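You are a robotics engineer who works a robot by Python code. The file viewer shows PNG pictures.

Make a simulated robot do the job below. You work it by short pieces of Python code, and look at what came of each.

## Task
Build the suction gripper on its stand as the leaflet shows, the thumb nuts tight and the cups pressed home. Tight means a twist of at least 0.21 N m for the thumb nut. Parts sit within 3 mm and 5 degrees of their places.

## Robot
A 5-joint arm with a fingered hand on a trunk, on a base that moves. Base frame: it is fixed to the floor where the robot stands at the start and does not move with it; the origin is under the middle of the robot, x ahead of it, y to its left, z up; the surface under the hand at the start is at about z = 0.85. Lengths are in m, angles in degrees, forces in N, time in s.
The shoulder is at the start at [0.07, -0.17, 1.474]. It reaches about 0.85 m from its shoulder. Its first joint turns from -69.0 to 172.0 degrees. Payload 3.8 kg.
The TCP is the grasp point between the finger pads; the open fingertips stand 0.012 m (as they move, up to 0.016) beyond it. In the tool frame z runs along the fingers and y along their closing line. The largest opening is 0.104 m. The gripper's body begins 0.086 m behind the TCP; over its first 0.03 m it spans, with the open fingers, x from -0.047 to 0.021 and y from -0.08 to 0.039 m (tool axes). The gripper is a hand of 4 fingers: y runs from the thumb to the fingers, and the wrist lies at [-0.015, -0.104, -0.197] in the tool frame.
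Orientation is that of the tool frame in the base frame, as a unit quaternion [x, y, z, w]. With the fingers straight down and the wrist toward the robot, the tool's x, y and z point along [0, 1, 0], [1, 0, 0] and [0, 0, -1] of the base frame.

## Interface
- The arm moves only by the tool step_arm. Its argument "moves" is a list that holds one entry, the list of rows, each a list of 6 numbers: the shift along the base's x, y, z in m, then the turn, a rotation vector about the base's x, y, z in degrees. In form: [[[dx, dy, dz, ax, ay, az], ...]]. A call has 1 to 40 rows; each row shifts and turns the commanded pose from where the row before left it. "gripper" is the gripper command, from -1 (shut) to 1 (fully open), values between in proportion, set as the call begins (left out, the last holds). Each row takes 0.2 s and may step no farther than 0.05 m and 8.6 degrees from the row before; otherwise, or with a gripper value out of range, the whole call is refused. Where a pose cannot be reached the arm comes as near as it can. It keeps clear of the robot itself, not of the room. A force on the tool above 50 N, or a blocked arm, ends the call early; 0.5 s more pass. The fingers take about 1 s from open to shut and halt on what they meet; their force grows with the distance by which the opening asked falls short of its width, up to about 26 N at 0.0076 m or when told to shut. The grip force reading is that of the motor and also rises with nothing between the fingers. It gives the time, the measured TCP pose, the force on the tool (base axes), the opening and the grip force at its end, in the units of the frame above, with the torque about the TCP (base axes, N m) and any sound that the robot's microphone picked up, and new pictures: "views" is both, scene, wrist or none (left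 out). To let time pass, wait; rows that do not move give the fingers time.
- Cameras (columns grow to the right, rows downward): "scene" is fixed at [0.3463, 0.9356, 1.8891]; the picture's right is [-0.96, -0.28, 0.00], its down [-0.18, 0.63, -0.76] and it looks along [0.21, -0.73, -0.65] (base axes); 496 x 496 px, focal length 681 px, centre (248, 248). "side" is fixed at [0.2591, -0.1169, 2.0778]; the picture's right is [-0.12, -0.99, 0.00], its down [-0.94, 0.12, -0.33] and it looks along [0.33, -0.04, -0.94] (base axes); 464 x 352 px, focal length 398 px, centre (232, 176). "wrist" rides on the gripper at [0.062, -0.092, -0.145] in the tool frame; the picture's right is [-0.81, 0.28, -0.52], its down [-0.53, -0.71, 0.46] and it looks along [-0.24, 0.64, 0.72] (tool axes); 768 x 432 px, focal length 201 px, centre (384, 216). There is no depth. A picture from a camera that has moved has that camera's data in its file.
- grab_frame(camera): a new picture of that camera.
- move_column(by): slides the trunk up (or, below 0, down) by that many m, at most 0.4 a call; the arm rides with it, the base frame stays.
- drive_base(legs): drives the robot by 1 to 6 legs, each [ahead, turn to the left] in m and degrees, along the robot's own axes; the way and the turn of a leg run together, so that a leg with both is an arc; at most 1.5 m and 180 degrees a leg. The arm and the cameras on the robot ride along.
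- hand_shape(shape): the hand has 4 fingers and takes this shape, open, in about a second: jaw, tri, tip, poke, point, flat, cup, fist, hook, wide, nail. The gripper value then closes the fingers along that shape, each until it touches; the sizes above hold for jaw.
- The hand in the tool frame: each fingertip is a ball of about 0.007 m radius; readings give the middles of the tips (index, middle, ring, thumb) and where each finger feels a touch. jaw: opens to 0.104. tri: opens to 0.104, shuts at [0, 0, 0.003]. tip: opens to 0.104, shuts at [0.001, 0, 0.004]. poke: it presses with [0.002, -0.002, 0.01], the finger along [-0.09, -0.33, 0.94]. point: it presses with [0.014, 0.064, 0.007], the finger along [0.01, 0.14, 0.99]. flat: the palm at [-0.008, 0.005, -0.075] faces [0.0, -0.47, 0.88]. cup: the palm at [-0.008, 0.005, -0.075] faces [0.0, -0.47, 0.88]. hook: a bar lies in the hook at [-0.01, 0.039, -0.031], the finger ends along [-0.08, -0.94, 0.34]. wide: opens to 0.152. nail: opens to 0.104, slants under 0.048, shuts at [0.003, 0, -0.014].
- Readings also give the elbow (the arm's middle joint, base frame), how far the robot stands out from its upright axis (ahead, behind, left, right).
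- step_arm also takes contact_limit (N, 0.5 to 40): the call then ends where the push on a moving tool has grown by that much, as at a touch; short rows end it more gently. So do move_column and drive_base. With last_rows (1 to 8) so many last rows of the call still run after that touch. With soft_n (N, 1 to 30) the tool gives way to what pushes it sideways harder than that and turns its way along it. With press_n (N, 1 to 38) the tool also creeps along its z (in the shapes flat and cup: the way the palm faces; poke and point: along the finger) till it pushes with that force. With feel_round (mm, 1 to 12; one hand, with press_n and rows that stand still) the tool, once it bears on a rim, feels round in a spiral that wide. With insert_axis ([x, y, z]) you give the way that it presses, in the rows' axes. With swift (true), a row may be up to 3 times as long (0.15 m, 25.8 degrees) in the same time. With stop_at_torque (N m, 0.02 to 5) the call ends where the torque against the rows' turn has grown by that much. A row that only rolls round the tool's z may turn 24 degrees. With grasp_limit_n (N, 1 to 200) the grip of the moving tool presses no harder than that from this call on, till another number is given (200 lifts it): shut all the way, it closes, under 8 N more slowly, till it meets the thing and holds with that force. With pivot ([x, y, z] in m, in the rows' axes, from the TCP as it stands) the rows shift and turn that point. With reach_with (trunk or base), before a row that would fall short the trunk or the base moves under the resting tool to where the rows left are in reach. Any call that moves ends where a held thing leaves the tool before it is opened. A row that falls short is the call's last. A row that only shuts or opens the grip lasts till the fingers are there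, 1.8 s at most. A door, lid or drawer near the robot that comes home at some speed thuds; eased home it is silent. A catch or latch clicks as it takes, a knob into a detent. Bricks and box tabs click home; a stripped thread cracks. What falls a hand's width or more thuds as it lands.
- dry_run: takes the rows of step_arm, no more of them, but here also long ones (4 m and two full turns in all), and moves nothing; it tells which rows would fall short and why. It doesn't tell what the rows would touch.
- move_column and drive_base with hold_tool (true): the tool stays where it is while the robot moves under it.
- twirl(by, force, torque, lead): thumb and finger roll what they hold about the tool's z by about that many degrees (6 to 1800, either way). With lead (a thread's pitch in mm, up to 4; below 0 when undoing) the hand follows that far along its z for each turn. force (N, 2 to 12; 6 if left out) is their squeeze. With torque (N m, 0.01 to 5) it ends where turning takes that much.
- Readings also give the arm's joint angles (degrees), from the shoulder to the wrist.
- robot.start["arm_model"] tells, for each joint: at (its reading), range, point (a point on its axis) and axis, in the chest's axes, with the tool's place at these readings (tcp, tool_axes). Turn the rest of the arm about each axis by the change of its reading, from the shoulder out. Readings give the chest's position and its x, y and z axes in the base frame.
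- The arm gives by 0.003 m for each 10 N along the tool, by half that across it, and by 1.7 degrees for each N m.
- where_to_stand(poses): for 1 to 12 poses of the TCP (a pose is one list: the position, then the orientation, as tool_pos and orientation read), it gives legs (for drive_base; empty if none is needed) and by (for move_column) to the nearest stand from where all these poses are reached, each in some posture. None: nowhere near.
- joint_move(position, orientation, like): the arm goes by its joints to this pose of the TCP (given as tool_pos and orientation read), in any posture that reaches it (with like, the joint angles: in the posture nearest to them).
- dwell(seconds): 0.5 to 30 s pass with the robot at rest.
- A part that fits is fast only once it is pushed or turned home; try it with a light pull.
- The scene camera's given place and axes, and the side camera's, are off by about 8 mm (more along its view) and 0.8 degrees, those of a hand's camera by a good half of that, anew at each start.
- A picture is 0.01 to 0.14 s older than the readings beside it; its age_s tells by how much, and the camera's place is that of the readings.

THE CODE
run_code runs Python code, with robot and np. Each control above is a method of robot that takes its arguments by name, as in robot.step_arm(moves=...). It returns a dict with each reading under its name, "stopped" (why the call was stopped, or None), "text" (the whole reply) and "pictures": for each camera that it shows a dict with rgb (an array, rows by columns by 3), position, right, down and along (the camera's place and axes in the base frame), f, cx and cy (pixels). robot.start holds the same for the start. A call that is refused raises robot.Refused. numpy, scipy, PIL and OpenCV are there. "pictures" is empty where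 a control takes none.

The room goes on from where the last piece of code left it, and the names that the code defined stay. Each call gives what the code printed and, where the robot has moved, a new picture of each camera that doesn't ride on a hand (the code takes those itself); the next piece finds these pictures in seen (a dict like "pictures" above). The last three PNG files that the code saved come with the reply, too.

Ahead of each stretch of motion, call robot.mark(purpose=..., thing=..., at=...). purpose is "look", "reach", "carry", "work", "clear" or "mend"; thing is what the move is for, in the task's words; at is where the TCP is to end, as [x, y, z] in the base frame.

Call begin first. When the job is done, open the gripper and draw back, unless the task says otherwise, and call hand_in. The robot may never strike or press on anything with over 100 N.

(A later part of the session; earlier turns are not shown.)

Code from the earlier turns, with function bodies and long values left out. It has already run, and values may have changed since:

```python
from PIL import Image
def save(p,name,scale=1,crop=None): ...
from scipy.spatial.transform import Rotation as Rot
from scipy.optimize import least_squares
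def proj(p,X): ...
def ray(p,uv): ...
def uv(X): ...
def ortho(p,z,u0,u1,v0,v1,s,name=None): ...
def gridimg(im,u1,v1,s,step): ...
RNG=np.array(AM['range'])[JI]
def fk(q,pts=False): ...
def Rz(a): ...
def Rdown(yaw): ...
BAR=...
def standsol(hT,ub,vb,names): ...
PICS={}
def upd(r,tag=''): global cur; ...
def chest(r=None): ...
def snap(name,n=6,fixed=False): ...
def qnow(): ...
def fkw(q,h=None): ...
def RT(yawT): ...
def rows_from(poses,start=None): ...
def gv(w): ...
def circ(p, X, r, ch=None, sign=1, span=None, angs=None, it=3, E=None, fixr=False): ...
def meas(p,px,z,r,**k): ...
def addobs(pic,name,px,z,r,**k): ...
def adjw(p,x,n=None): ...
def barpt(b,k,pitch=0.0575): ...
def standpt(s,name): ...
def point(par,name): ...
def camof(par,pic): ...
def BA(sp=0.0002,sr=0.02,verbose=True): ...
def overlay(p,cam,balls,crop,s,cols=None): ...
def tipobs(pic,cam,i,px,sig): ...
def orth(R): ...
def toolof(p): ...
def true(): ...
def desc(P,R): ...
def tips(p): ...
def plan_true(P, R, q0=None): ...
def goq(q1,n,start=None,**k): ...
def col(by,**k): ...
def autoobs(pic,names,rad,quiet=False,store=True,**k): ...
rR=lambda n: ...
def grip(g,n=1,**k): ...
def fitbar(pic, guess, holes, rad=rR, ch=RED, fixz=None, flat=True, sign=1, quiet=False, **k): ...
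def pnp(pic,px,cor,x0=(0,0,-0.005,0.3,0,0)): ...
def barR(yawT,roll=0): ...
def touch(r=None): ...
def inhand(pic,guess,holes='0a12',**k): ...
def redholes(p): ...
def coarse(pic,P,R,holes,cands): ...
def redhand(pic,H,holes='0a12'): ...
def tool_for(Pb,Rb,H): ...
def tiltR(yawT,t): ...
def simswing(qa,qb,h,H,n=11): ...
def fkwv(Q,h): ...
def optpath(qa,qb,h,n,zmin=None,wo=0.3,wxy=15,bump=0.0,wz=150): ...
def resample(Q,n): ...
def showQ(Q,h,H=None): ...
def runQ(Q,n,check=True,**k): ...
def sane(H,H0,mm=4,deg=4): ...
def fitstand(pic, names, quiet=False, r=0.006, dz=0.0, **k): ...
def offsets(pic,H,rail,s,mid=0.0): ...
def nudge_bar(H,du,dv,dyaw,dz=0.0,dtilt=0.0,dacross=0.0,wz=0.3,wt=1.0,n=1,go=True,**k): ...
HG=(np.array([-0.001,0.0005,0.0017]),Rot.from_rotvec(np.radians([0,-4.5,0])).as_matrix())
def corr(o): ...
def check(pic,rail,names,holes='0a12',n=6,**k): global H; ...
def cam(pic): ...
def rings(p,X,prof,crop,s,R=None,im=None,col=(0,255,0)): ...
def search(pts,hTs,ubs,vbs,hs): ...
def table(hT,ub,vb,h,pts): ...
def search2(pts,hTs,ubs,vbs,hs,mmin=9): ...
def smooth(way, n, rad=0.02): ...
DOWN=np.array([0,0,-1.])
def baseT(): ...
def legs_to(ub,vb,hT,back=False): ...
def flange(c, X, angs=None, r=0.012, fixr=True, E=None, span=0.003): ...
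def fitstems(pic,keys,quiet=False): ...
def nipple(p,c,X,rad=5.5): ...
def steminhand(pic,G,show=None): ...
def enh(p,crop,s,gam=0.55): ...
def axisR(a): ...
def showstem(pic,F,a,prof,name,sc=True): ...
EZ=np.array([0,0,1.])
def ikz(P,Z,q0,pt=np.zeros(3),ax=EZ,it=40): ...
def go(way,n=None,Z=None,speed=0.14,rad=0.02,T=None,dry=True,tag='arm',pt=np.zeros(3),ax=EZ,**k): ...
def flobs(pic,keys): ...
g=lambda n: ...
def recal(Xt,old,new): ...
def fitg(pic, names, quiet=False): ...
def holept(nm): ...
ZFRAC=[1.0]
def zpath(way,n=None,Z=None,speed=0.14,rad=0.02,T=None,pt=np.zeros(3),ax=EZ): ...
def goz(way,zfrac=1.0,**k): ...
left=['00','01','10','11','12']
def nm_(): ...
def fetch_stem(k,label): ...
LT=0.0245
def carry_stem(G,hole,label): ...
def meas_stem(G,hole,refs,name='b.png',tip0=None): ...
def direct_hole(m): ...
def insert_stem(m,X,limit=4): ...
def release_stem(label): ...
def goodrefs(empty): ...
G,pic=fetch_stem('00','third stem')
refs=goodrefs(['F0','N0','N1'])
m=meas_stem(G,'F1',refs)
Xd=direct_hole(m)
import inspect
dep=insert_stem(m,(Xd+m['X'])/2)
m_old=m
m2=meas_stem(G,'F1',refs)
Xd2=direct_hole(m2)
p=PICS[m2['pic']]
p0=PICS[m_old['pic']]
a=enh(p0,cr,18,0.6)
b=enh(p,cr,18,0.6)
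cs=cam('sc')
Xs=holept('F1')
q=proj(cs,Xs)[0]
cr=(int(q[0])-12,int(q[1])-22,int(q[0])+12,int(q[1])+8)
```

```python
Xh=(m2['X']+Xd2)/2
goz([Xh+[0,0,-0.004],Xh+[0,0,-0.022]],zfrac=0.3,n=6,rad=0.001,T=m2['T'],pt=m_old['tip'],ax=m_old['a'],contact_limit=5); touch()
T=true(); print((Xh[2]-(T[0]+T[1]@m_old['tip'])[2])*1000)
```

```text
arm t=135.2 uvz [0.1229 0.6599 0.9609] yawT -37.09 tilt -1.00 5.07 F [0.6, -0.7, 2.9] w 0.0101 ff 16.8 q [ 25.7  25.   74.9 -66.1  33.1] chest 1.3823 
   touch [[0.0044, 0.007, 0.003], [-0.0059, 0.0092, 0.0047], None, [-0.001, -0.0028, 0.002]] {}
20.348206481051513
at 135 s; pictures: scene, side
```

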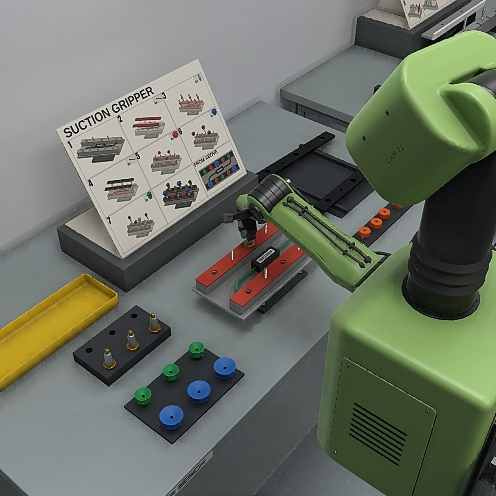

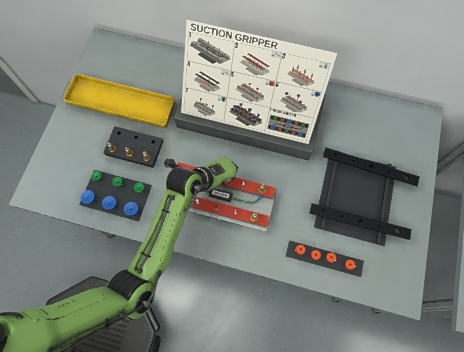

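```python
def carry_stem2(G,pic,hole,label,zc=0.972):
    p=PICS[pic]; c=cam(pic); Pt,Rt=toolof(p)
    q,area=nipple(p,c,Pt+Rt@np.array([G[0],0.002,G[2]-0.036])); d=Rt.T@ray(c,q); o=Rt.T@(c['position']-Pt); nn=o+d*(G[2]-0.036-o[2])/d[2]
    a=G-nn; a/=np.linalg.norm(a); a=0.8*a+0.2*EZ; a/=np.linalg.norm(a); print('  nipple',(nn*1000).round(1),'axis',a.round(3))
    assert a[2]>0.985
    robot.mark(purpose='carry',thing=label,at=list(map(float,holept(hole)+[0,0,0.026])))
    tip=G+LT*a; X=holept(hole); T=true(); t0=T[0]+T[1]@tip
    rows=None
    # straight up out of the rack first, lean taken out on the way
    go2([np.r_[t0[:2],zc],np.r_[X[:2],zc],X+[0,0,0.009]],T,tip,a); touch()
    return tip,a
release_stem('third stem')
G,pic=fetch_stem('12','fourth stem')
```

```text
grip t=137.4 uvz [0.1229 0.6599 0.9607] yawT -37.20 tilt -1.11 5.04 F [0.1, -0.3, -0.6] w 0.0347 ff 0.0 q [ 25.7  25.   74.9 -66.3  33.1] chest 1.3822 
   tips [[0.0088, 0.0241, 0.0046], [-0.0091, 0.0239, 0.0029], [-0.0249, -0.007, -0.0557], [-0.0002, -0.0243, 0.0033]] {}
arm t=140.2 uvz [0.3888 0.6866 0.9388] yawT 0.07 tilt -0.10 -0.48 F [-0.7, -0.2, 0.3] w 0.0348 ff 0.1 q [ 28.2   0.2  75.8 -67.4   0. ] chest 1.3822 
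['10 r12.28 e0.14', '11 r12.22 e0.12', '12 r12.34 e0.18'] [-0.02 -0.01  0.05 -0.07 -0.02  0.08 -0.11] off [ 0.46  0.57 -0.72]
arm t=141.4 uvz [0.3882 0.6861 0.8998] yawT -0.19 tilt 0.13 -0.19 F [-0.7, -0.3, -0.1] w 0.0348 ff 0.1 q [ 27.2   0.1  69.4 -59.7   0.4] chest 1.3822 
grip t=142.9 uvz [0.3881 0.686  0.8997] yawT -0.19 tilt 0.13 -0.19 F [0.2, 0.8, -0.8] w 0.0091 ff 12.2 q [ 27.1   0.1  69.4 -59.7   0.4] chest 1.3822 
   tips [[0.0079, 0.0079, 0.003], [-0.0089, 0.0099, 0.0028], [-0.0247, -0.0064, -0.0618], [0.0001, -0.011, 0.0016]] {'touch': [[0.0053, 0.0054, 0.0032], [-0.006, 0.0066, 0.0027], None, [-0.0004, -0.0051, 0.0017]]}
  flange in tool [-0.14  1.39 19.96]
  flange [-1.23  1.51 19.96] e 0.18 nipple [ -0.91   2.71 -16.04] area 121
at 143 s; pictures: scene, side
```

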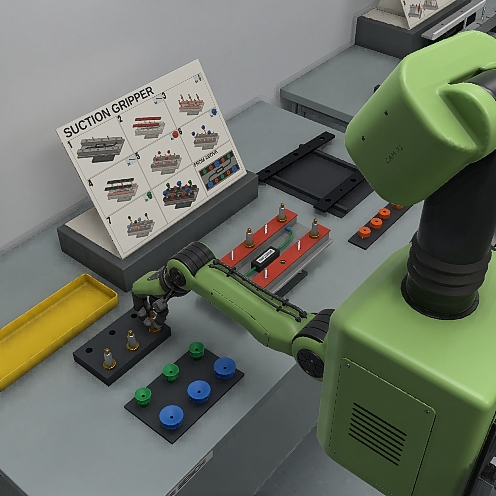

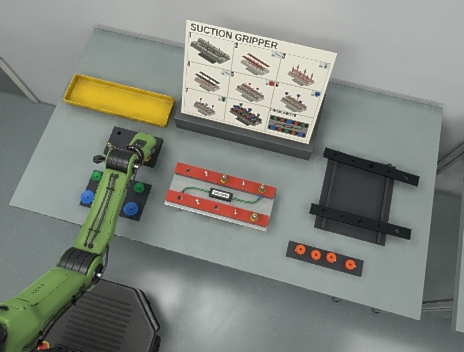

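```python
def insert_stem(m,X,limit=4):
    # line up 4 mm over the hole, let the arm catch up for a row, then straight down
    ZFRAC[0]=1.0
    r1,Q1=zpath([X+[0,0,0.004]],2,None,0.1,0.001,m['T'],m['tip'],m['a'])
    Tp,TR=m['T']; q0=qnow(); Mp,Mr=fkw(q0); pt=m['tip']; ax=m['a']/np.linalg.norm(m['a'])
    off=(Mp+Mr@pt)-(Tp+TR@pt); Z1=DOWN+(Mr@ax-TR@ax); Z1/=np.linalg.norm(Z1)
    P=np.array([X+[0,0,z] for z in (0.0035,0.0,-0.005,-0.010,-0.015,-0.019,-0.022)])+off
    Q2=ikz(P,np.tile(Z1,(len(P),1)),Q1[-1],pt,ax)
    Q=np.vstack([Q1,Q2]); Pm,Rm=fkwv(Q,chest()[0][2]); rows=rows_from(list(zip(Pm,Rm)),(Mp,Mr))
    a=np.array(rows); assert np.linalg.norm(a[:,:3],axis=1).max()<0.012 and np.linalg.norm(a[:,3:],axis=1).max()<8
    t=robot.dry_run(moves=[rows])['text']; assert t.startswith('every row'),t
    upd(robot.step_arm(moves=[rows],contact_limit=limit),'insert'); touch()
    T=true(); dep=(X[2]-(T[0]+T[1]@m['tip'])[2])*1000; print('  depth %.1f'%dep); return dep
carry_stem(G,'N1','fourth stem')
refs=goodrefs(['F0','N0']); print(refs)
m=meas_stem(G,'N1',refs or ['N1']); Xd=direct_hole(m)
```

```text
arm t=146.8 uvz [0.1206 0.57   0.9882] yawT -56.75 tilt 0.09 0.24 F [-0.8, -0.4, -0.6] w 0.0061 ff 8.6 q [ 16.   30.7  95.2 -89.4  54.1] chest 1.3822 
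   touch [[0.0047, 0.0049, 0.004], [-0.005, 0.0068, 0.0038], None, [-0.0019, -0.0048, 0.0028]] {}
['F0', 'N0']
   ['F0 r6.66 e0.04', 'N0 r6.96 e0.05'] [ 0.39 -0.07 -0.2   0.06 -0.03] off [-1.81 -0.69 -0.19]
  nipple [ -1.56   4.17 -16.04] area 119 tip [-0.48  0.77 44.46] e 0.04 axis [ 0.018 -0.056  0.998] tip-hole [ 0.94 -1.11  9.46]
  direct hole [-0.65 -0.11  0.  ] e 0.02
at 147 s; pictures: scene, side, b.png
```

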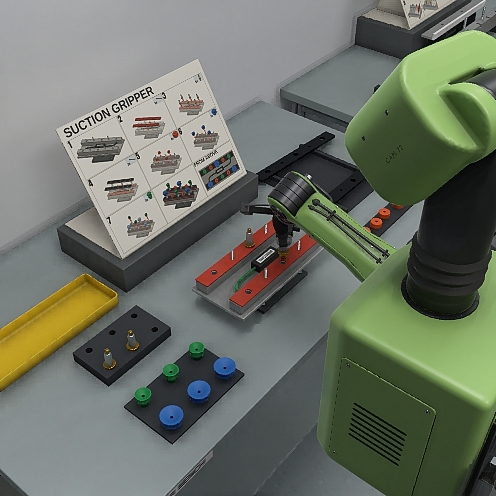

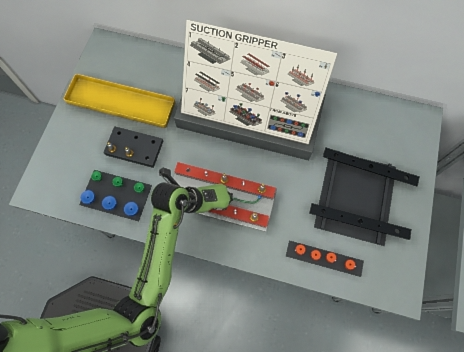

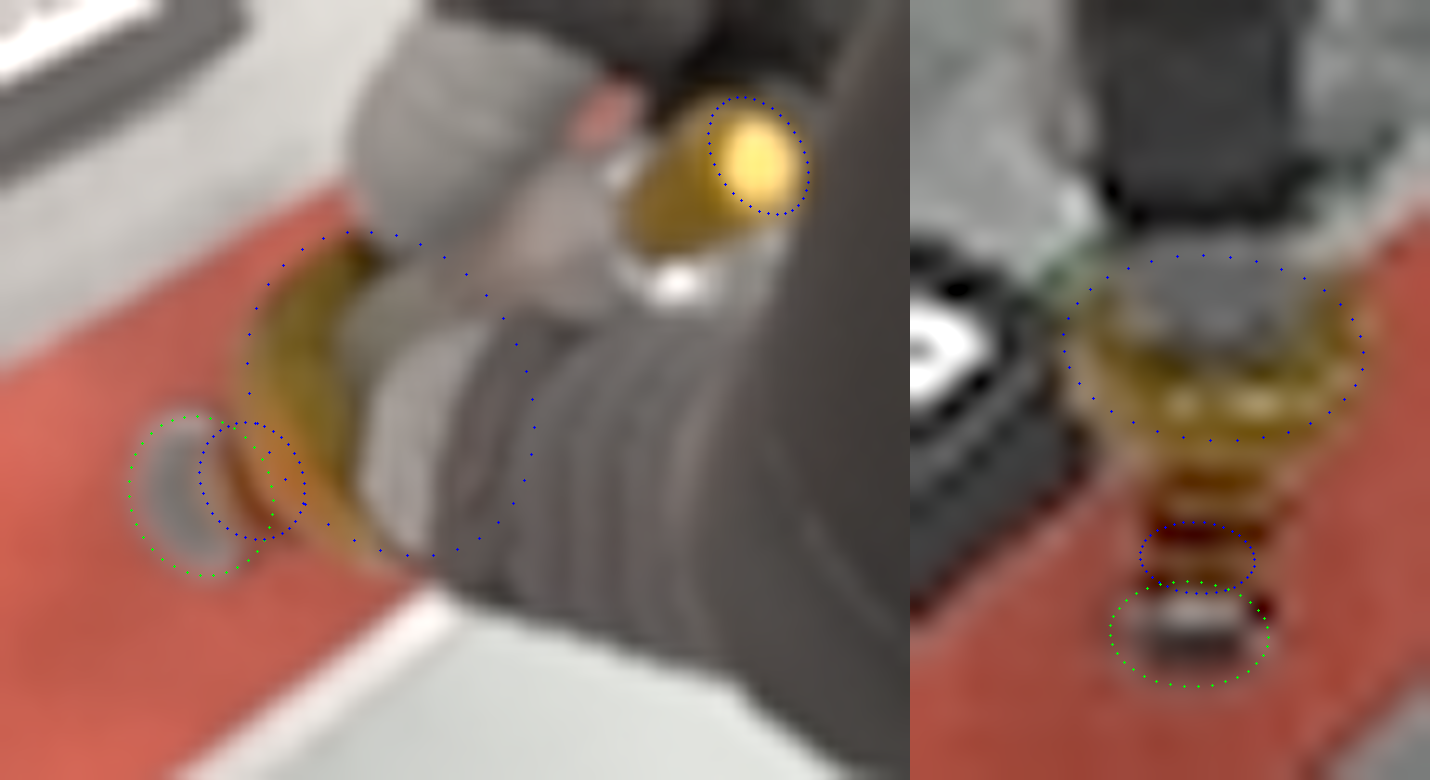

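```python
dep=insert_stem(m,(Xd+m['X'])/2)
if dep>18:
    release_stem('fourth stem')
    G,pic=fetch_stem('11','fifth stem')
    carry_stem(G,'F0','fifth stem')
    refs=goodrefs(['N0']); print(refs)
    m=meas_stem(G,'F0',refs or ['F0']); Xd=direct_hole(m)
```

```text
insert t=149.4 uvz [0.1204 0.5713 0.9598] yawT -47.80 tilt -1.10 3.07 F [0.1, -0.4, 1.1] w 0.0065 ff 6.3 q [ 11.9  30.3  93.9 -79.2  48.4] chest 1.3822 STOP:stopped in row 9: the force on the tool changed by as much as was asked; the commanded pose now lies on the row's line, as far along as the tool got
   touch [[0.0049, 0.0043, 0.0037], [-0.0055, 0.006, 0.0025], None, [-0.0011, -0.0066, 0.0024]] {}
  depth 20.9
grip t=150.9 uvz [0.1203 0.5712 0.9595] yawT -47.80 tilt -1.10 3.07 F [0.0, 0.5, 0.2] w 0.0347 ff 0.1 q [ 11.8  30.3  93.9 -79.2  48.5] chest 1.3822 
   tips [[0.0088, 0.0234, 0.0037], [-0.0088, 0.0237, 0.0044], [-0.0253, -0.0066, -0.0566], [-0.0012, -0.0244, 0.0025]] {}
arm t=153.7 uvz [0.4497 0.6882 0.939 ] yawT 9.49 tilt -0.07 0.09 F [-0.1, 0.2, 0.7] w 0.0346 ff 0.1 q [ 29.   -5.5  74.1 -66.5  -8.3] chest 1.3822 
['10 r12.23 e0.11', '11 r12.28 e0.13'] [-0.05 -0.01  0.06  0.   -0.09] off [ 1.39  0.31 -0.59]
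arm t=154.8 uvz [0.4476 0.6844 0.9012] yawT 8.84 tilt -0.09 -0.07 F [-0.7, -0.1, -0.5] w 0.0346 ff 0.1 q [ 27.7  -5.2  68.6 -59.7  -7.9] chest 1.3822 
grip t=156.5 uvz [0.4473 0.6845 0.9016] yawT 8.85 tilt -0.16 0.02 F [-0.1, -0.1, 0.5] w 0.0084 ff 10.5 q [ 27.7  -5.2  68.7 -59.7  -7.9] chest 1.3822 
   tips [[0.0096, 0.0122, 0.0045], [-0.0088, 0.0067, 0.0026], [-0.0247, -0.006, -0.063], [0.0008, -0.0081, 0.0008]] {'touch': [[0.0074, 0.0093, 0.0039], [-0.005, 0.0038, 0.0035], None, [0.0006, -0.0032, 0.002]]}
  flange in tool [ 0.58  3.07 22.58]
  flange [ 1.67  3.85 22.58] e 0.11 nipple [  2.31   6.62 -13.42] area 112
arm t=159.2 uvz [0.2344 0.6615 0.9911] yawT -26.84 tilt -0.14 -0.29 F [-0.7, -0.1, -0.8] w 0.0084 ff 8.9 q [ 27.   15.9  85.9 -79.5  24.1] chest 1.3831 
   touch [[0.0051, 0.0074, 0.0042], [-0.0039, 0.0058, 0.0034], None, [0.0001, -0.0049, 0.0022]] {}
['N0']
   ['N0 r6.58 e0.04'] [ 0.  0. -0.] off [-0.37 -0.13 -0.  ]
  nipple [  0.74   2.67 -13.42] area 106 tip [ 1.8   1.14 47.08] e 0.15 axis [ 0.018 -0.025  1.   ] tip-hole [1.9  0.47 9.1 ]
  direct hole [0.12 0.13 0.  ] e 0.05
at 159 s; pictures: scene, side, b.png
```

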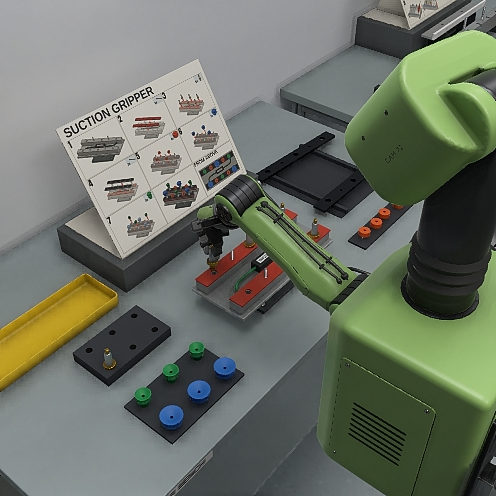

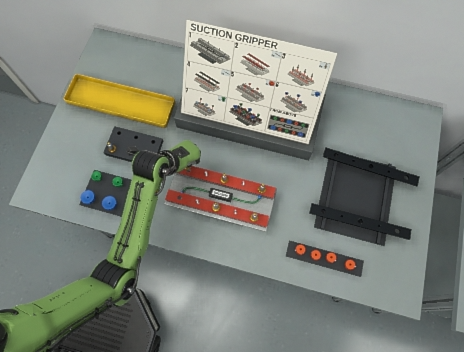

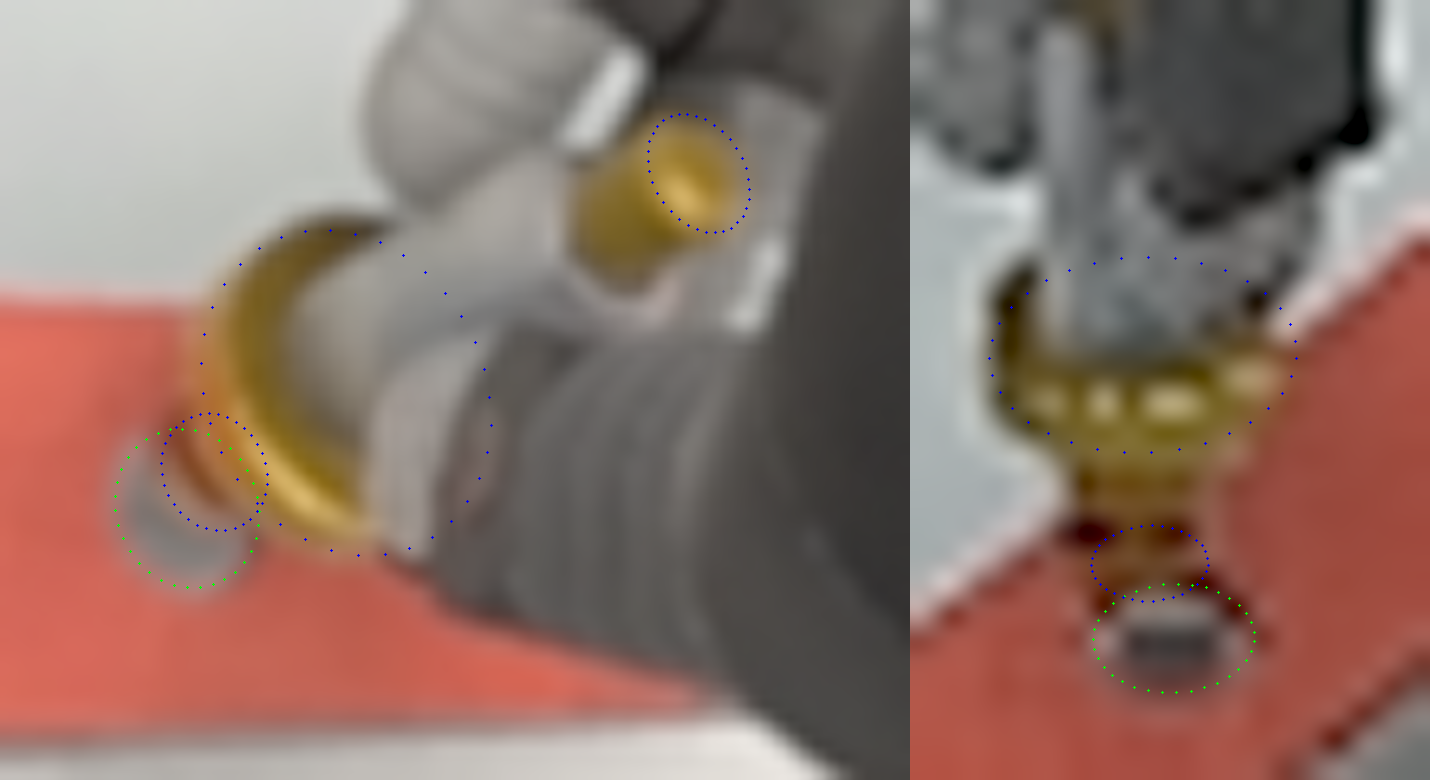

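```python
m['tip']=m['tip']+np.array([0.0009,0.0004,0]); a=m['tip']-np.array([0.00074,0.00267,-0.01342]); m['a']=a/np.linalg.norm(a)
dep=insert_stem(m,(Xd+m['X'])/2)
if dep>18:
    release_stem('fifth stem')
    G,pic=fetch_stem('10','sixth stem')
    carry_stem(G,'N0','sixth stem')
    m=meas_stem(G,'N0',['N0']); Xd=direct_hole(m)
```

```text
insert t=161.8 uvz [0.2329 0.6606 0.9629] yawT -22.87 tilt -1.56 1.10 F [-1.6, -0.1, 1.5] w 0.0065 ff 8.6 q [ 24.9  15.4  82.9 -72.9  20.3] chest 1.3814 STOP:stopped in row 9: the force on the tool changed by as much as was asked; the commanded pose now lies on the row's line, as far along as the tool got
   touch [[0.0051, 0.0058, 0.0037], [-0.0049, 0.0053, 0.003], None, [0.0006, -0.0052, 0.0033]] {}
  depth 18.3
grip t=163.3 uvz [0.234  0.6616 0.9618] yawT -22.87 tilt -1.62 0.95 F [0.0, 0.2, -0.3] w 0.0343 ff 0.1 q [ 24.9  15.4  82.8 -72.8  20.3] chest 1.3816 
   tips [[0.0075, 0.0241, 0.004], [-0.0088, 0.0236, 0.0039], [-0.0248, -0.0074, -0.0563], [-0.0005, -0.0249, 0.0026]] {}
arm t=165.8 uvz [0.5093 0.6852 0.9419] yawT 18.76 tilt -0.24 0.09 F [0.2, 0.1, 0.7] w 0.0342 ff 0.1 q [ 30.2 -10.9  71.3 -66.  -16.3] chest 1.3816 
['10 r12.43 e0.16'] [ 0.  0. -0.] off [ 0.68 -0.45 -0.  ]
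arm t=167.1 uvz [0.5084 0.6848 0.9006] yawT 17.30 tilt 0.15 -0.33 F [0.2, 0.0, 0.0] w 0.0342 ff 0.1 q [ 29.7 -10.3  64.1 -58.4 -14.9] chest 1.3816 
grip t=169.3 uvz [0.5084 0.6851 0.9006] yawT 17.30 tilt 0.15 -0.17 F [0.4, 0.3, 2.3] w 0.0091 ff 13.8 q [ 29.8 -10.3  63.9 -58.3 -14.9] chest 1.3816 
   tips [[0.0085, 0.0096, 0.0032], [-0.0094, 0.0098, 0.0032], [-0.0243, -0.0052, -0.0667], [0.0018, -0.0085, 0.0017]] {'touch': [[0.0054, 0.0068, 0.0027], [-0.0059, 0.0064, 0.0047], None, [-0.0001, -0.0039, 0.0013]]}
  flange in tool [ 0.07  3.4  20.39]
  flange [ 0.03  2.14 20.39] e 0.10 nipple [  0.11   3.38 -15.61] area 96
arm t=173.3 uvz [0.2324 0.5743 0.9883] yawT -32.27 tilt 0.40 0.25 F [-0.2, 0.9, -0.9] w 0.0101 ff 15.9 q [ 12.5  19.9 106.3 -87.2  33.8] chest 1.3816 
   touch [[0.0042, 0.007, 0.0031], [-0.0069, 0.0062, 0.0046], None, [-0.0002, -0.0044, 0.002]] {}
   ['N0 r6.52 e0.07'] [-0. -0. -0.] off [-0.33  0.39 -0.  ]
  nipple [ -0.85   4.84 -15.61] area 107 tip [-2.    0.13 44.89] e 0.13 axis [-0.019 -0.077  0.997] tip-hole [-1.48  2.01  7.15]
  direct hole [-0.63 -0.21  0.  ] e 0.03
at 173 s; pictures: scene, side, b.png
```

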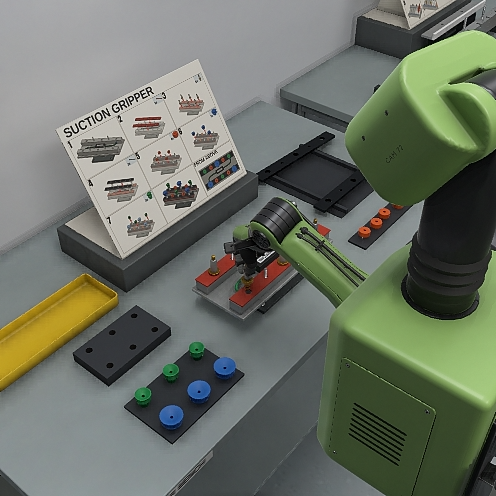

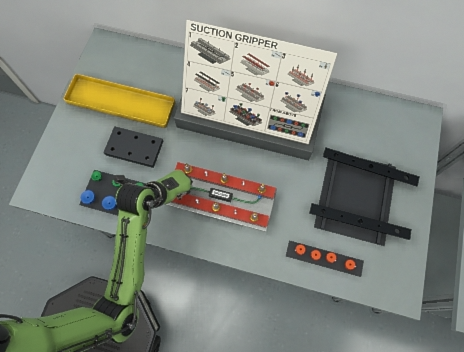

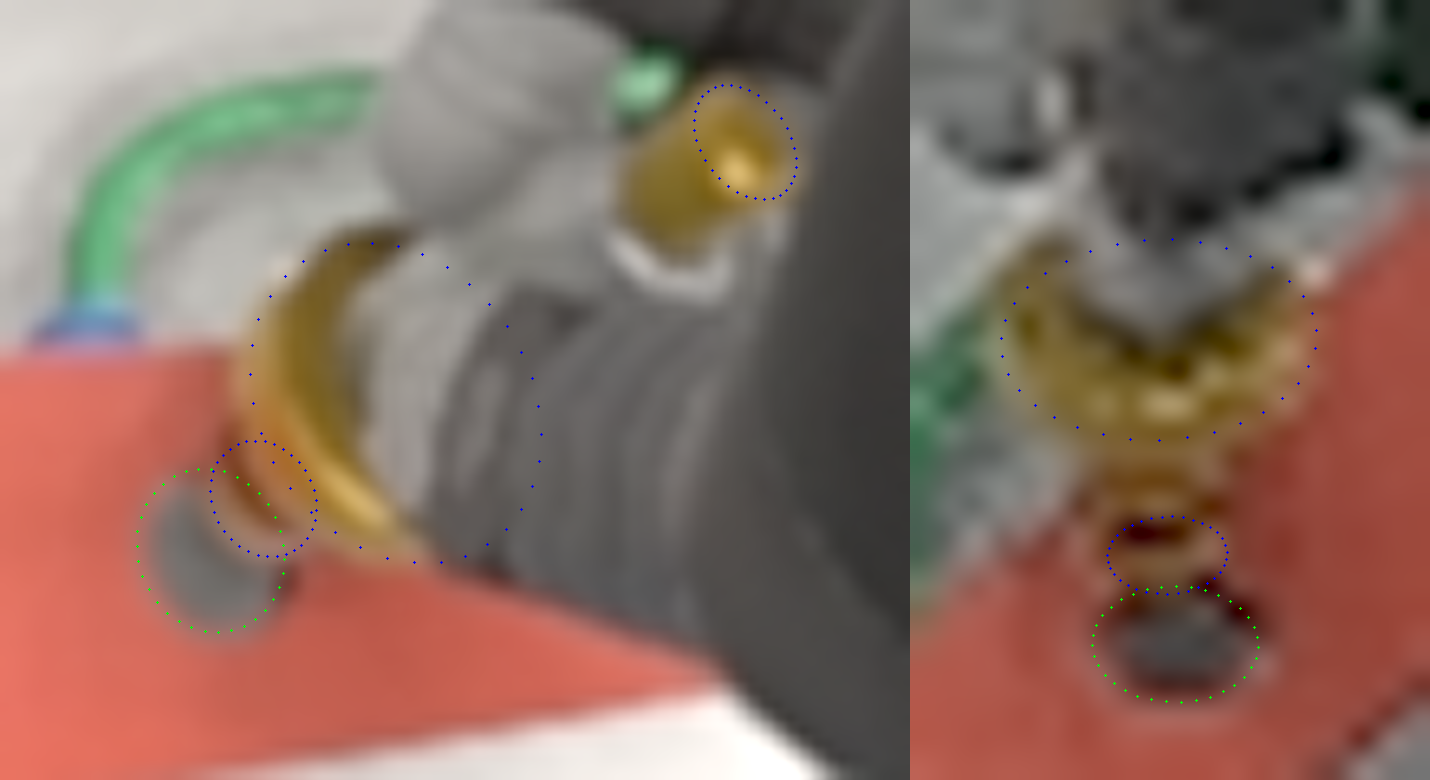

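```python
m['tip']=m['tip']+np.array([0.0008,0.0003,0]); a=m['tip']-np.array([-0.00085,0.00484,-0.01561]); m['a']=a/np.linalg.norm(a)
dep=insert_stem(m,Xd)
print(BAR); print(HG)
```

```text
insert t=175.8 uvz [0.2354 0.5688 0.9611] yawT -26.90 tilt -0.05 4.13 F [0.3, 1.6, 1.1] w 0.0088 ff 14.8 q [  7.   20.1 106.1 -76.8  31.2] chest 1.3816 
   touch [[0.0057, 0.0054, 0.0021], [-0.006, 0.007, 0.0023], None, [-0.0004, -0.0043, 0.0023]] {}
  depth 18.5
{'RB': (-0.312, 0.7185, 4.3, 0.877), 'RA': (-0.262, 0.785, 0, 0.877), 'KN': (-0.311, 0.658, -0.3, 0.88), 'KF': (-0.313, 0.837, 0, 0.88), 'N': (0.118, 0.566, 0, 0.945), 'F': (0.118, 0.656, 0, 0.945)}
(array([-0.001 ,  0.0005,  0.0017]), array([[ 0.9969, -0.    , -0.0785],
       [ 0.    ,  1.    , -0.    ],
       [ 0.0785,  0.    ,  0.9969]]))
at 176 s; pictures: scene, side
```

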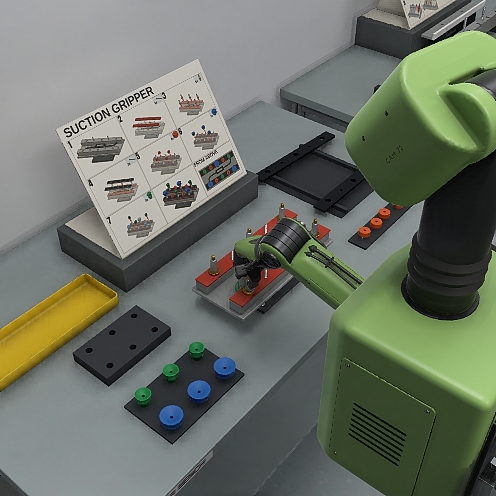

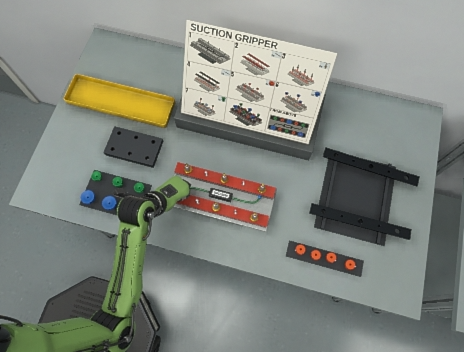

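```python
pic=nm_(); p=snap(pic,8,True)
ims=[]
for k in ('sd','sc'):
    c=dict(cam(k)); c['f32']=p[k]['f32']; c['rgb']=p[k]['rgb']
    im=ortho(c,0.874,-0.52,-0.10,0.48,0.92,0.0006); im=(255*(im/255.)**0.55).astype(np.uint8); ims.append(gridimg(im,-0.10,0.92,0.0006,0.05))
Image.fromarray(np.hstack(ims)).save('a.png')
BAR.update({'KN':(-0.310,0.665,0,0.8735),'KF':(-0.313,0.853,-4,0.8735),'N':(0.1204,0.5717,0.15,0.948),'F':(0.1204,0.6616,0.15,0.948)})
import time; t0=time.time(); res=[]
for hT in (25,30,35,40,45,50,55):
  for ub in np.arange(0.0,0.2,0.03):
    for vb in (0.03,0.06,0.09,0.12):
        o=standsol(hT,ub,vb,['KN','KF','N','F'])
        if max(v[1] for v in o.values())<0.5:
            mar=min(min((v[0][:5]-RNG[:,0]).min(),(RNG[:,1]-v[0][:5]).min()) for v in o.values())
            hs=[v[2] for v in o.values()]
            res.append((hT,round(ub,2),vb,round(mar,1),np.round(hs,3)))
for r in res:
    if r[4].max()<1.47: print(r)
print(time.time()-t0)
```

```text
(25, np.float64(0.18), 0.12, np.float64(1.2), array([1.331, 1.076, 1.303, 1.413]))
(30, np.float64(0.18), 0.12, np.float64(1.3), array([1.356, 1.103, 1.353, 1.459]))
(35, np.float64(0.15), 0.12, np.float64(1.8), array([1.393, 1.176, 1.327, 1.435]))
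(40, np.float64(0.12), 0.09, np.float64(0.0), array([1.398, 1.163, 1.35 , 1.453]))
(40, np.float64(0.12), 0.12, np.float64(0.4), array([1.43 , 1.221, 1.309, 1.42 ]))
(40, np.float64(0.15), 0.12, np.float64(2.5), array([1.417, 1.187, 1.357, 1.464]))
(45, np.float64(0.09), 0.09, np.float64(0.4), array([1.434, 1.21 , 1.341, 1.446]))
(45, np.float64(0.12), 0.12, np.float64(3.2), array([1.455, 1.232, 1.345, 1.451]))
22.963414192199707
at 179 s; pictures: a.png
```

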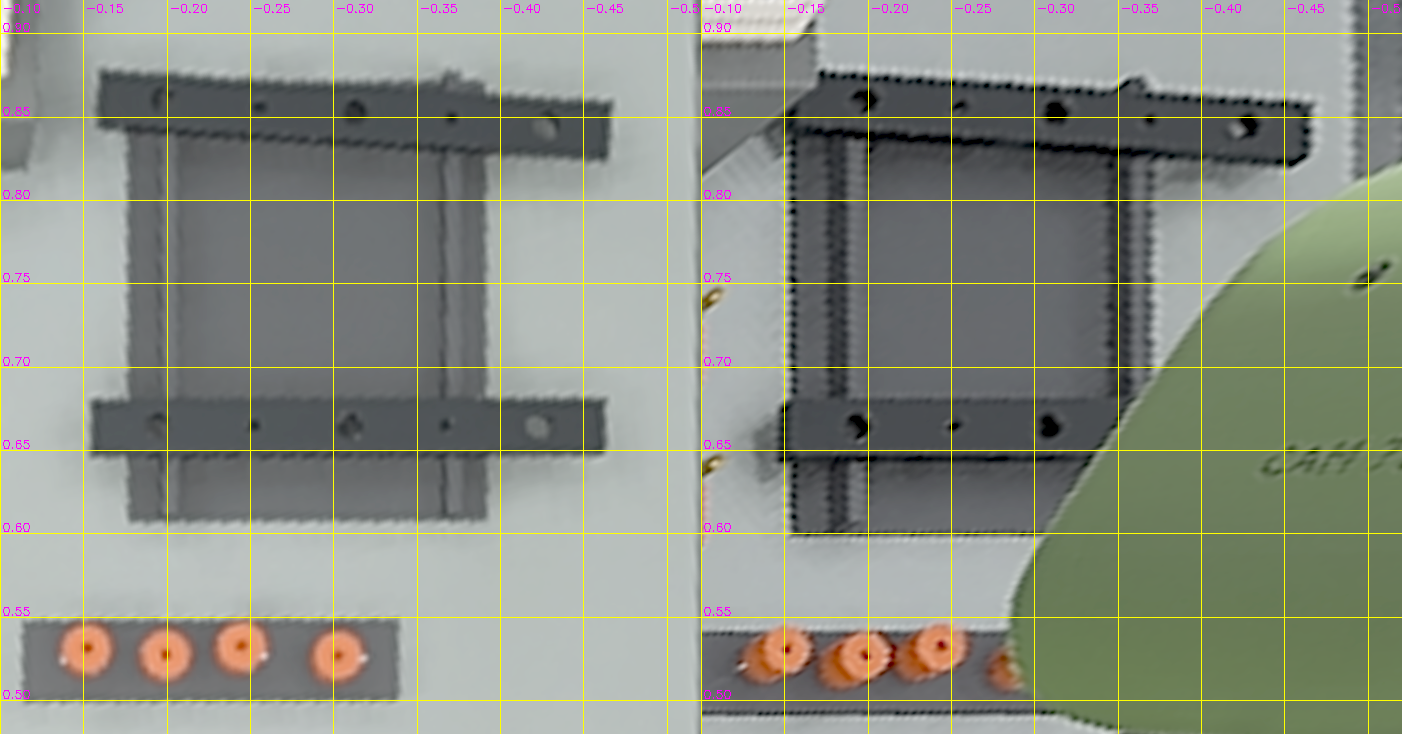

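```python
BAR.update({'KN':(-0.3095,0.665,0,0.8735),'KF':(-0.313,0.853,-4,0.8735)})
SOL={}
t0=time.time()
for hT in (20,25,30,35,40,45,50):
  for ub in np.round(np.arange(0.0,0.26,0.03),2):
    for vb in (0.0,0.03,0.06,0.09,0.12):
        SOL[(hT,float(ub),vb)]=standsol(hT,ub,vb,['KN','KF','N','F'])
def mar(v): return min((v[0][:5]-RNG[:,0]).min(),(RNG[:,1]-v[0][:5]).min()) if v[1]<0.5 else -1
for bar in ('KN','KF'):
  for rail in ('N','F'):
    L=[(min(mar(o[bar]),mar(o[rail])),k,o) for k,o in SOL.items() if o[bar][2]<1.44 and o[rail][2]<1.425]
    L.sort(key=lambda x:-x[0]); print(bar,rail)
    for mm,k,o in L[:6]: print('  %.1f'%mm,k,o[bar][0][:5].round(0),'%.3f'%o[bar][2],o[rail][0][:5].round(0),'%.3f'%o[rail][2])
print(time.time()-t0)
```

```text
KN N
  20.3 (50, 0.09, 0.06) [-46.  59.  44.  13.  98.] 1.423 [-22.  38. 121. -80.  70.] 1.412
  19.0 (50, 0.06, 0.06) [-45.  58.  50.   7.  97.] 1.435 [-15.  34. 125. -89.  65.] 1.377
  18.7 (45, 0.18, 0.09) [-47.  62.  34.  27.  97.] 1.381 [-36.  47. 124. -69.  80.] 1.423
  17.7 (45, 0.21, 0.09) [-48.  63.  27.  35.  99.] 1.349 [-45.  58. 125. -65.  92.] 1.419
  17.4 (45, 0.15, 0.09) [-47.  60.  41.  20.  96.] 1.405 [-30.  42. 127. -76.  73.] 1.409
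  17.3 (50, 0.15, 0.09) [-43.  56.  29.  27.  94.] 1.415 [-38.  50. 127. -74.  87.] 1.413
KN F
  20.5 (40, 0.09, 0.12) [-46.  59.  61.   2.  90.] 1.439 [ -4.  27. 120. -89.  48.] 1.363
  20.0 (40, 0.12, 0.12) [-46.  60.  55.   8.  91.] 1.430 [-11.  29. 113. -76.  52.] 1.420
  16.7 (40, 0.09, 0.09) [-49.  66.  63.   2.  98.] 1.406 [ -2.  26. 110. -81.  47.] 1.398
  16.5 (35, 0.12, 0.12) [-49.  67.  65.   3.  95.] 1.401 [ -3.  24. 119. -86.  43.] 1.371
  16.5 (40, 0.06, 0.09) [-49.  66.  70.  -4.  98.] 1.408 [  7.  24. 118. -97.  43.] 1.321
  16.0 (45, 0.03, 0.06) [-50.  66.  67.  -5. 102.] 1.408 [  6.  27. 107. -87.  48.] 1.366
KF N
  4.3 (50, 0.12, 0.12) [-62.  82.  30.  31. 129.] 1.236 [-34.  46. 138. -88.  82.] 1.365
  3.8 (50, 0.15, 0.12) [-62.  83.  17.  43. 130.] 1.182 [-43.  56. 137. -81.  94.] 1.375
  3.2 (45, 0.12, 0.12) [-63.  88.  36.  27. 131.] 1.232 [-25.  38. 140. -94.  68.] 1.345
  3.2 (45, 0.15, 0.12) [-63.  88.  26.  37. 131.] 1.191 [-34.  45. 137. -84.  77.] 1.372
  2.9 (50, 0.09, 0.12) [-62.  83.  38.  22. 129.] 1.266 [-25.  39. 141. -98.  73.] 1.338
  2.5 (40, 0.15, 0.12) [-64.  94.  32.  34. 132.] 1.187 [-25.  36. 138. -88.  63.] 1.357
KF F
  3.4 (50, 0.06, 0.12) [-63.  84.  45.  15. 130.] 1.286 [-13.  34. 115. -81.  64.] 1.412
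  2.8 (45, 0.09, 0.12) [-63.  89.  44.  19. 132.] 1.257 [-12.  31. 115. -79.  58.] 1.413
  2.5 (50, 0.03, 0.12) [-64.  85.  52.   9. 132.] 1.299 [ -6.  31. 120. -92.  59.] 1.367
  2.3 (40, 0.12, 0.12) [-64.  95.  41.  25. 133.] 1.221 [-11.  29. 113. -76.  52.] 1.420
  2.0 (45, 0.06, 0.12) [-64.  91.  50.  13. 133.] 1.273 [ -5.  29. 121. -91.  54.] 1.362
  1.7 (40, 0.09, 0.12) [-64.  96.  48.  17. 134.] 1.244 [ -4.  27. 120. -89.  48.] 1.363
39.88451361656189
at 179 s; pictures: none, as the robot has not moved
```

```python
am=robot.start['arm_model']; print({k:(v if k!='joints' else [(j['at'],j['range']) for j in v]) for k,v in am.items()} if isinstance(am,dict) else am)
print(robot.start['stands out'])
c=dict(cam('sd')); c['f32']=p['sd']['f32']; c['rgb']=p['sd']['rgb']
im=ortho(c,0.25,0.1,1.0,-0.3,0.6,0.0012); im=(255*(im/255.)**0.55).astype(np.uint8)
Image.fromarray(gridimg(im,1.0,0.6,0.0012,0.1)).save('a.png')
save(p['sd'],'b.png',3)
```

```text
{'at': [-53.0, 119.02, 0.0, 81.35, 0.0, 8.65, 119.02], 'range': [[-66.0, 170.0], [-23.0, 147.0], [0.0, 0.0], [2.0, 144.0], [0.0, 0.0], [-115.0, 115.0], [-172.0, 172.0]], 'point': [[0.0699, -0.1, 0.0001], [0.0699, -0.1692, 0.0001], [0.1094, -0.2582, 0.0299], [0.2193, -0.466, 0.0757], [0.2872, -0.5036, 0.0202], [0.4132, -0.529, -0.1235], [0.4463, -0.529, -0.1675]], 'axis': [[0.0, -1.0, 0.0003], [-0.6019, 0.0002, 0.7986], [0.0, 0.0, 0.0], [0.6983, 0.4852, 0.5262], [0.0, 0.0, 0.0], [0.6983, 0.4852, 0.5262], [0.6019, -0.0003, -0.7986]], 'slides': [False, False, False, False, False, False, False], 'tcp': [0.5176, -0.5141, -0.3208], 'tool_axes': [[0.0, 1.0, -0.0004], [1.0, 0.0, 0.0001], [0.0001, -0.0004, -1.0]]}
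[0.594, 0.272, 0.309, 0.581]
at 179 s; pictures: a.png, b.png
```

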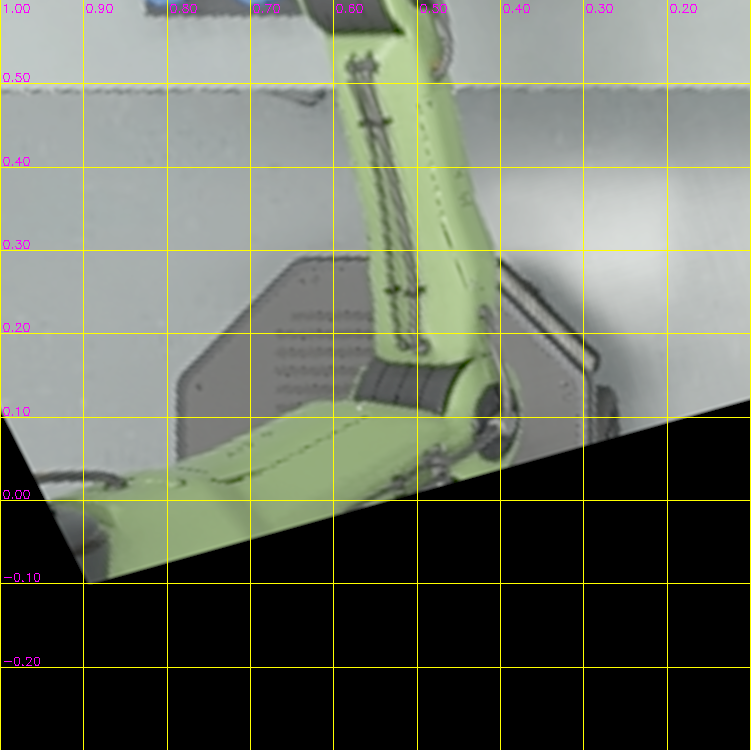

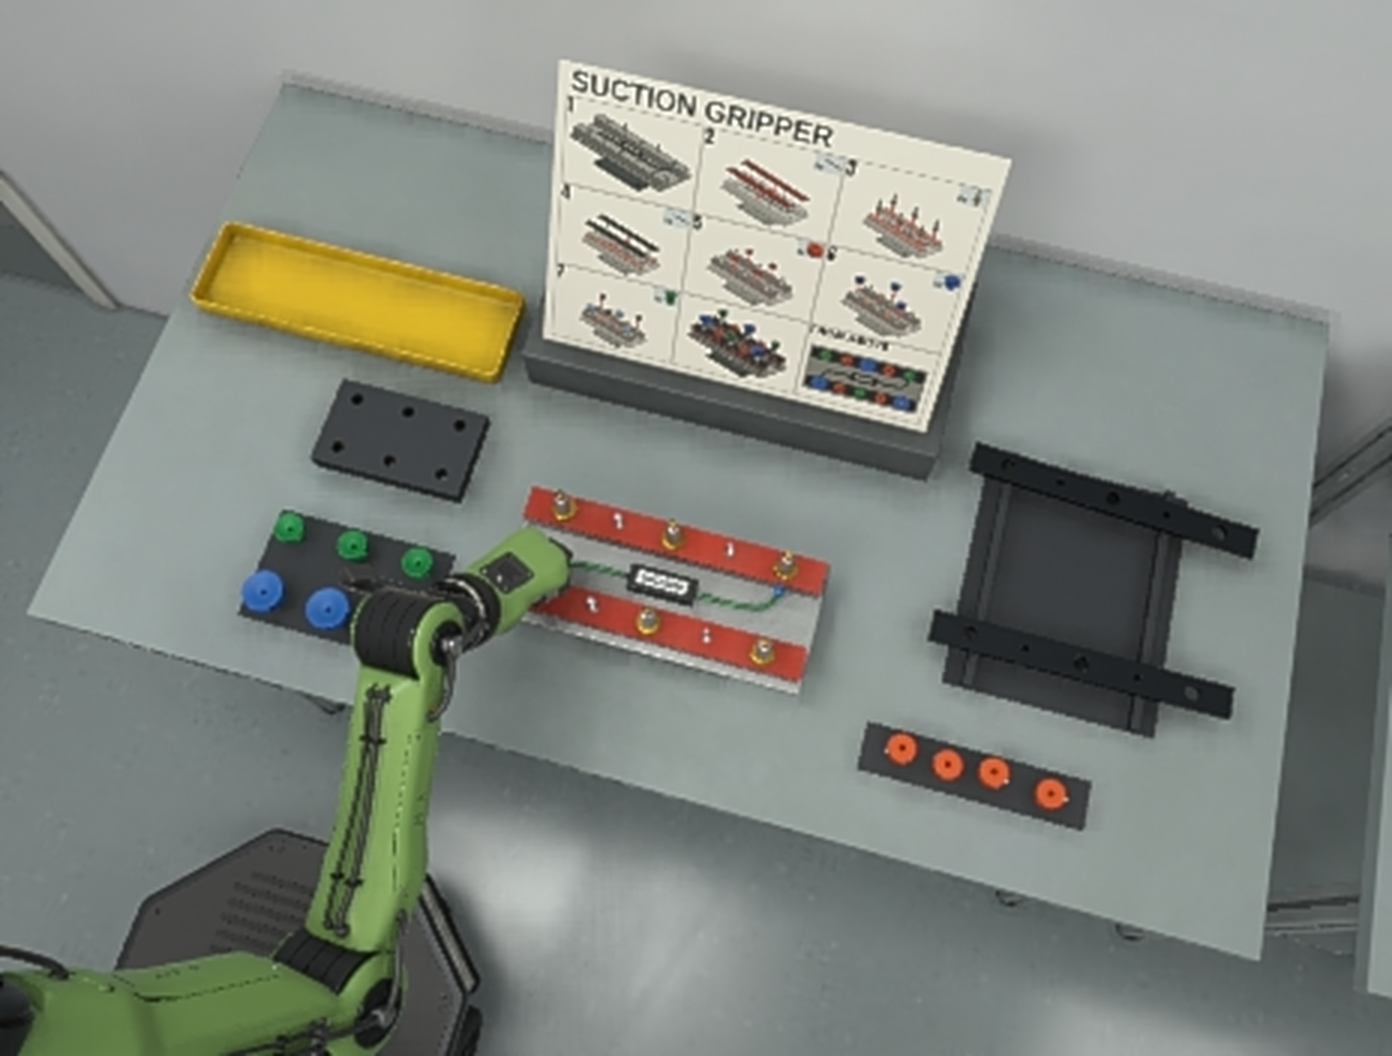

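```python
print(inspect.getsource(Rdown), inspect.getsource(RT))
def solve6H(hT,dv,du,yaw,q0,H=HG):
    Rb=Rz(hT); Rt=Rdown(yaw)@H[1].T
    def f(x):
        t,Rr=fk(x[:5]); return np.r_[(Rb@t-np.array([dv,du,x[5]]))*1000,Rot.from_matrix(Rb@Rr@Rt.T).as_rotvec()*300]
    lo=RNG[:,0]-8;hi=RNG[:,1]+8
    s=least_squares(f,np.r_[q0,-0.4],bounds=(np.r_[lo,-0.8],np.r_[hi,0.1])); return s.x,np.sqrt(2*s.cost)
def standH(x,H=HG):
    hT,ub,vb=x; o={}
    for nm in ('KN','KF','N','F'):
        u,v,yw,z=BAR[nm]; y,e=solve6H(hT,v-vb,u-ub,yw,(-55,75,45,15,115) if len(nm)==2 else (-15,30,120,-85,60),H); o[nm]=(y,e,z-y[5])
    return o
def score(x,H=HG):
    o=standH(x,H)
    if max(v[1] for v in o.values())>0.5: return -20
    ms=[min((v[0][:5]-RNG[:,0]).min(),(RNG[:,1]-v[0][:5]).min()) for v in o.values()]
    ms+=[(1.487-0.020-o['KN'][2])*300,(1.487-0.042-o['F'][2])*300,(1.487-0.042-o['N'][2])*300,(0.15-x[2])*300]
    return min(ms)
from scipy.optimize import minimize
for H in (HG,(HG[0],np.eye(3))):
    s=minimize(lambda y:-score([y[0],y[1]/300,y[2]/300],H),[42,0.12*300,0.12*300],method='Nelder-Mead',options=dict(maxfev=150,initial_simplex=np.array([[42,36,36],[45,36,36],[42,42,36],[42,36,40.]])))
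    x=[s.x[0],s.x[1]/300,s.x[2]/300]; print(np.round(x,3),-s.fun)
    for k,v in standH(x,H).items(): print('  ',k,v[0][:5].round(1),'%.3f'%v[2])
```

```text
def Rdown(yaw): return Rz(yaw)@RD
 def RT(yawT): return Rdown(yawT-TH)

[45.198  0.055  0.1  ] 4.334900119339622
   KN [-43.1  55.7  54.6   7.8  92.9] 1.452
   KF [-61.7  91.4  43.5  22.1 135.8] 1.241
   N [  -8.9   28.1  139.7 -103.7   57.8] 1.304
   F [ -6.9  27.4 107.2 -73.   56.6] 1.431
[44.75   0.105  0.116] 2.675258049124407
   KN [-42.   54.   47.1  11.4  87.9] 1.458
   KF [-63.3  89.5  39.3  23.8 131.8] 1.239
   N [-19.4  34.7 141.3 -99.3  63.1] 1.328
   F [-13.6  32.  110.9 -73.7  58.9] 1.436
at 179 s; pictures: none, as the robot has not moved
```

```python
release_stem('sixth stem')
col(0.1045)
print(legs_to(0.055,0.10,45.2,back=True))
pic=nm_(); p=snap(pic,4,True); save(p,'a.png',2)
```

```text
grip t=180.3 uvz [0.2349 0.5687 0.9606] yawT -26.90 tilt -0.05 4.13 F [-0.2, 0.5, 0.1] w 0.0322 ff 0.1 q [  7.   20.2 106.  -76.7  31.2] chest 1.3816 
   tips [[0.0089, 0.0227, 0.0035], [-0.0089, 0.0243, 0.0043], [-0.025, -0.0075, -0.0573], [-0.0001, -0.0253, 0.0025]] {}
col t=182.1 uvz [0.2344 0.5673 1.0646] yawT -26.91 tilt 0.06 4.17 F [0.1, 0.4, 1.2] w 0.0325 ff 0.1 q [  6.9  20.1 105.9 -76.5  31.2] chest 1.4872 
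[[0, 96.00796761699917], [-0.4913924567967305, 0], [0, -51.12164934803751]]
at 182 s; pictures: scene, side, a.png
```

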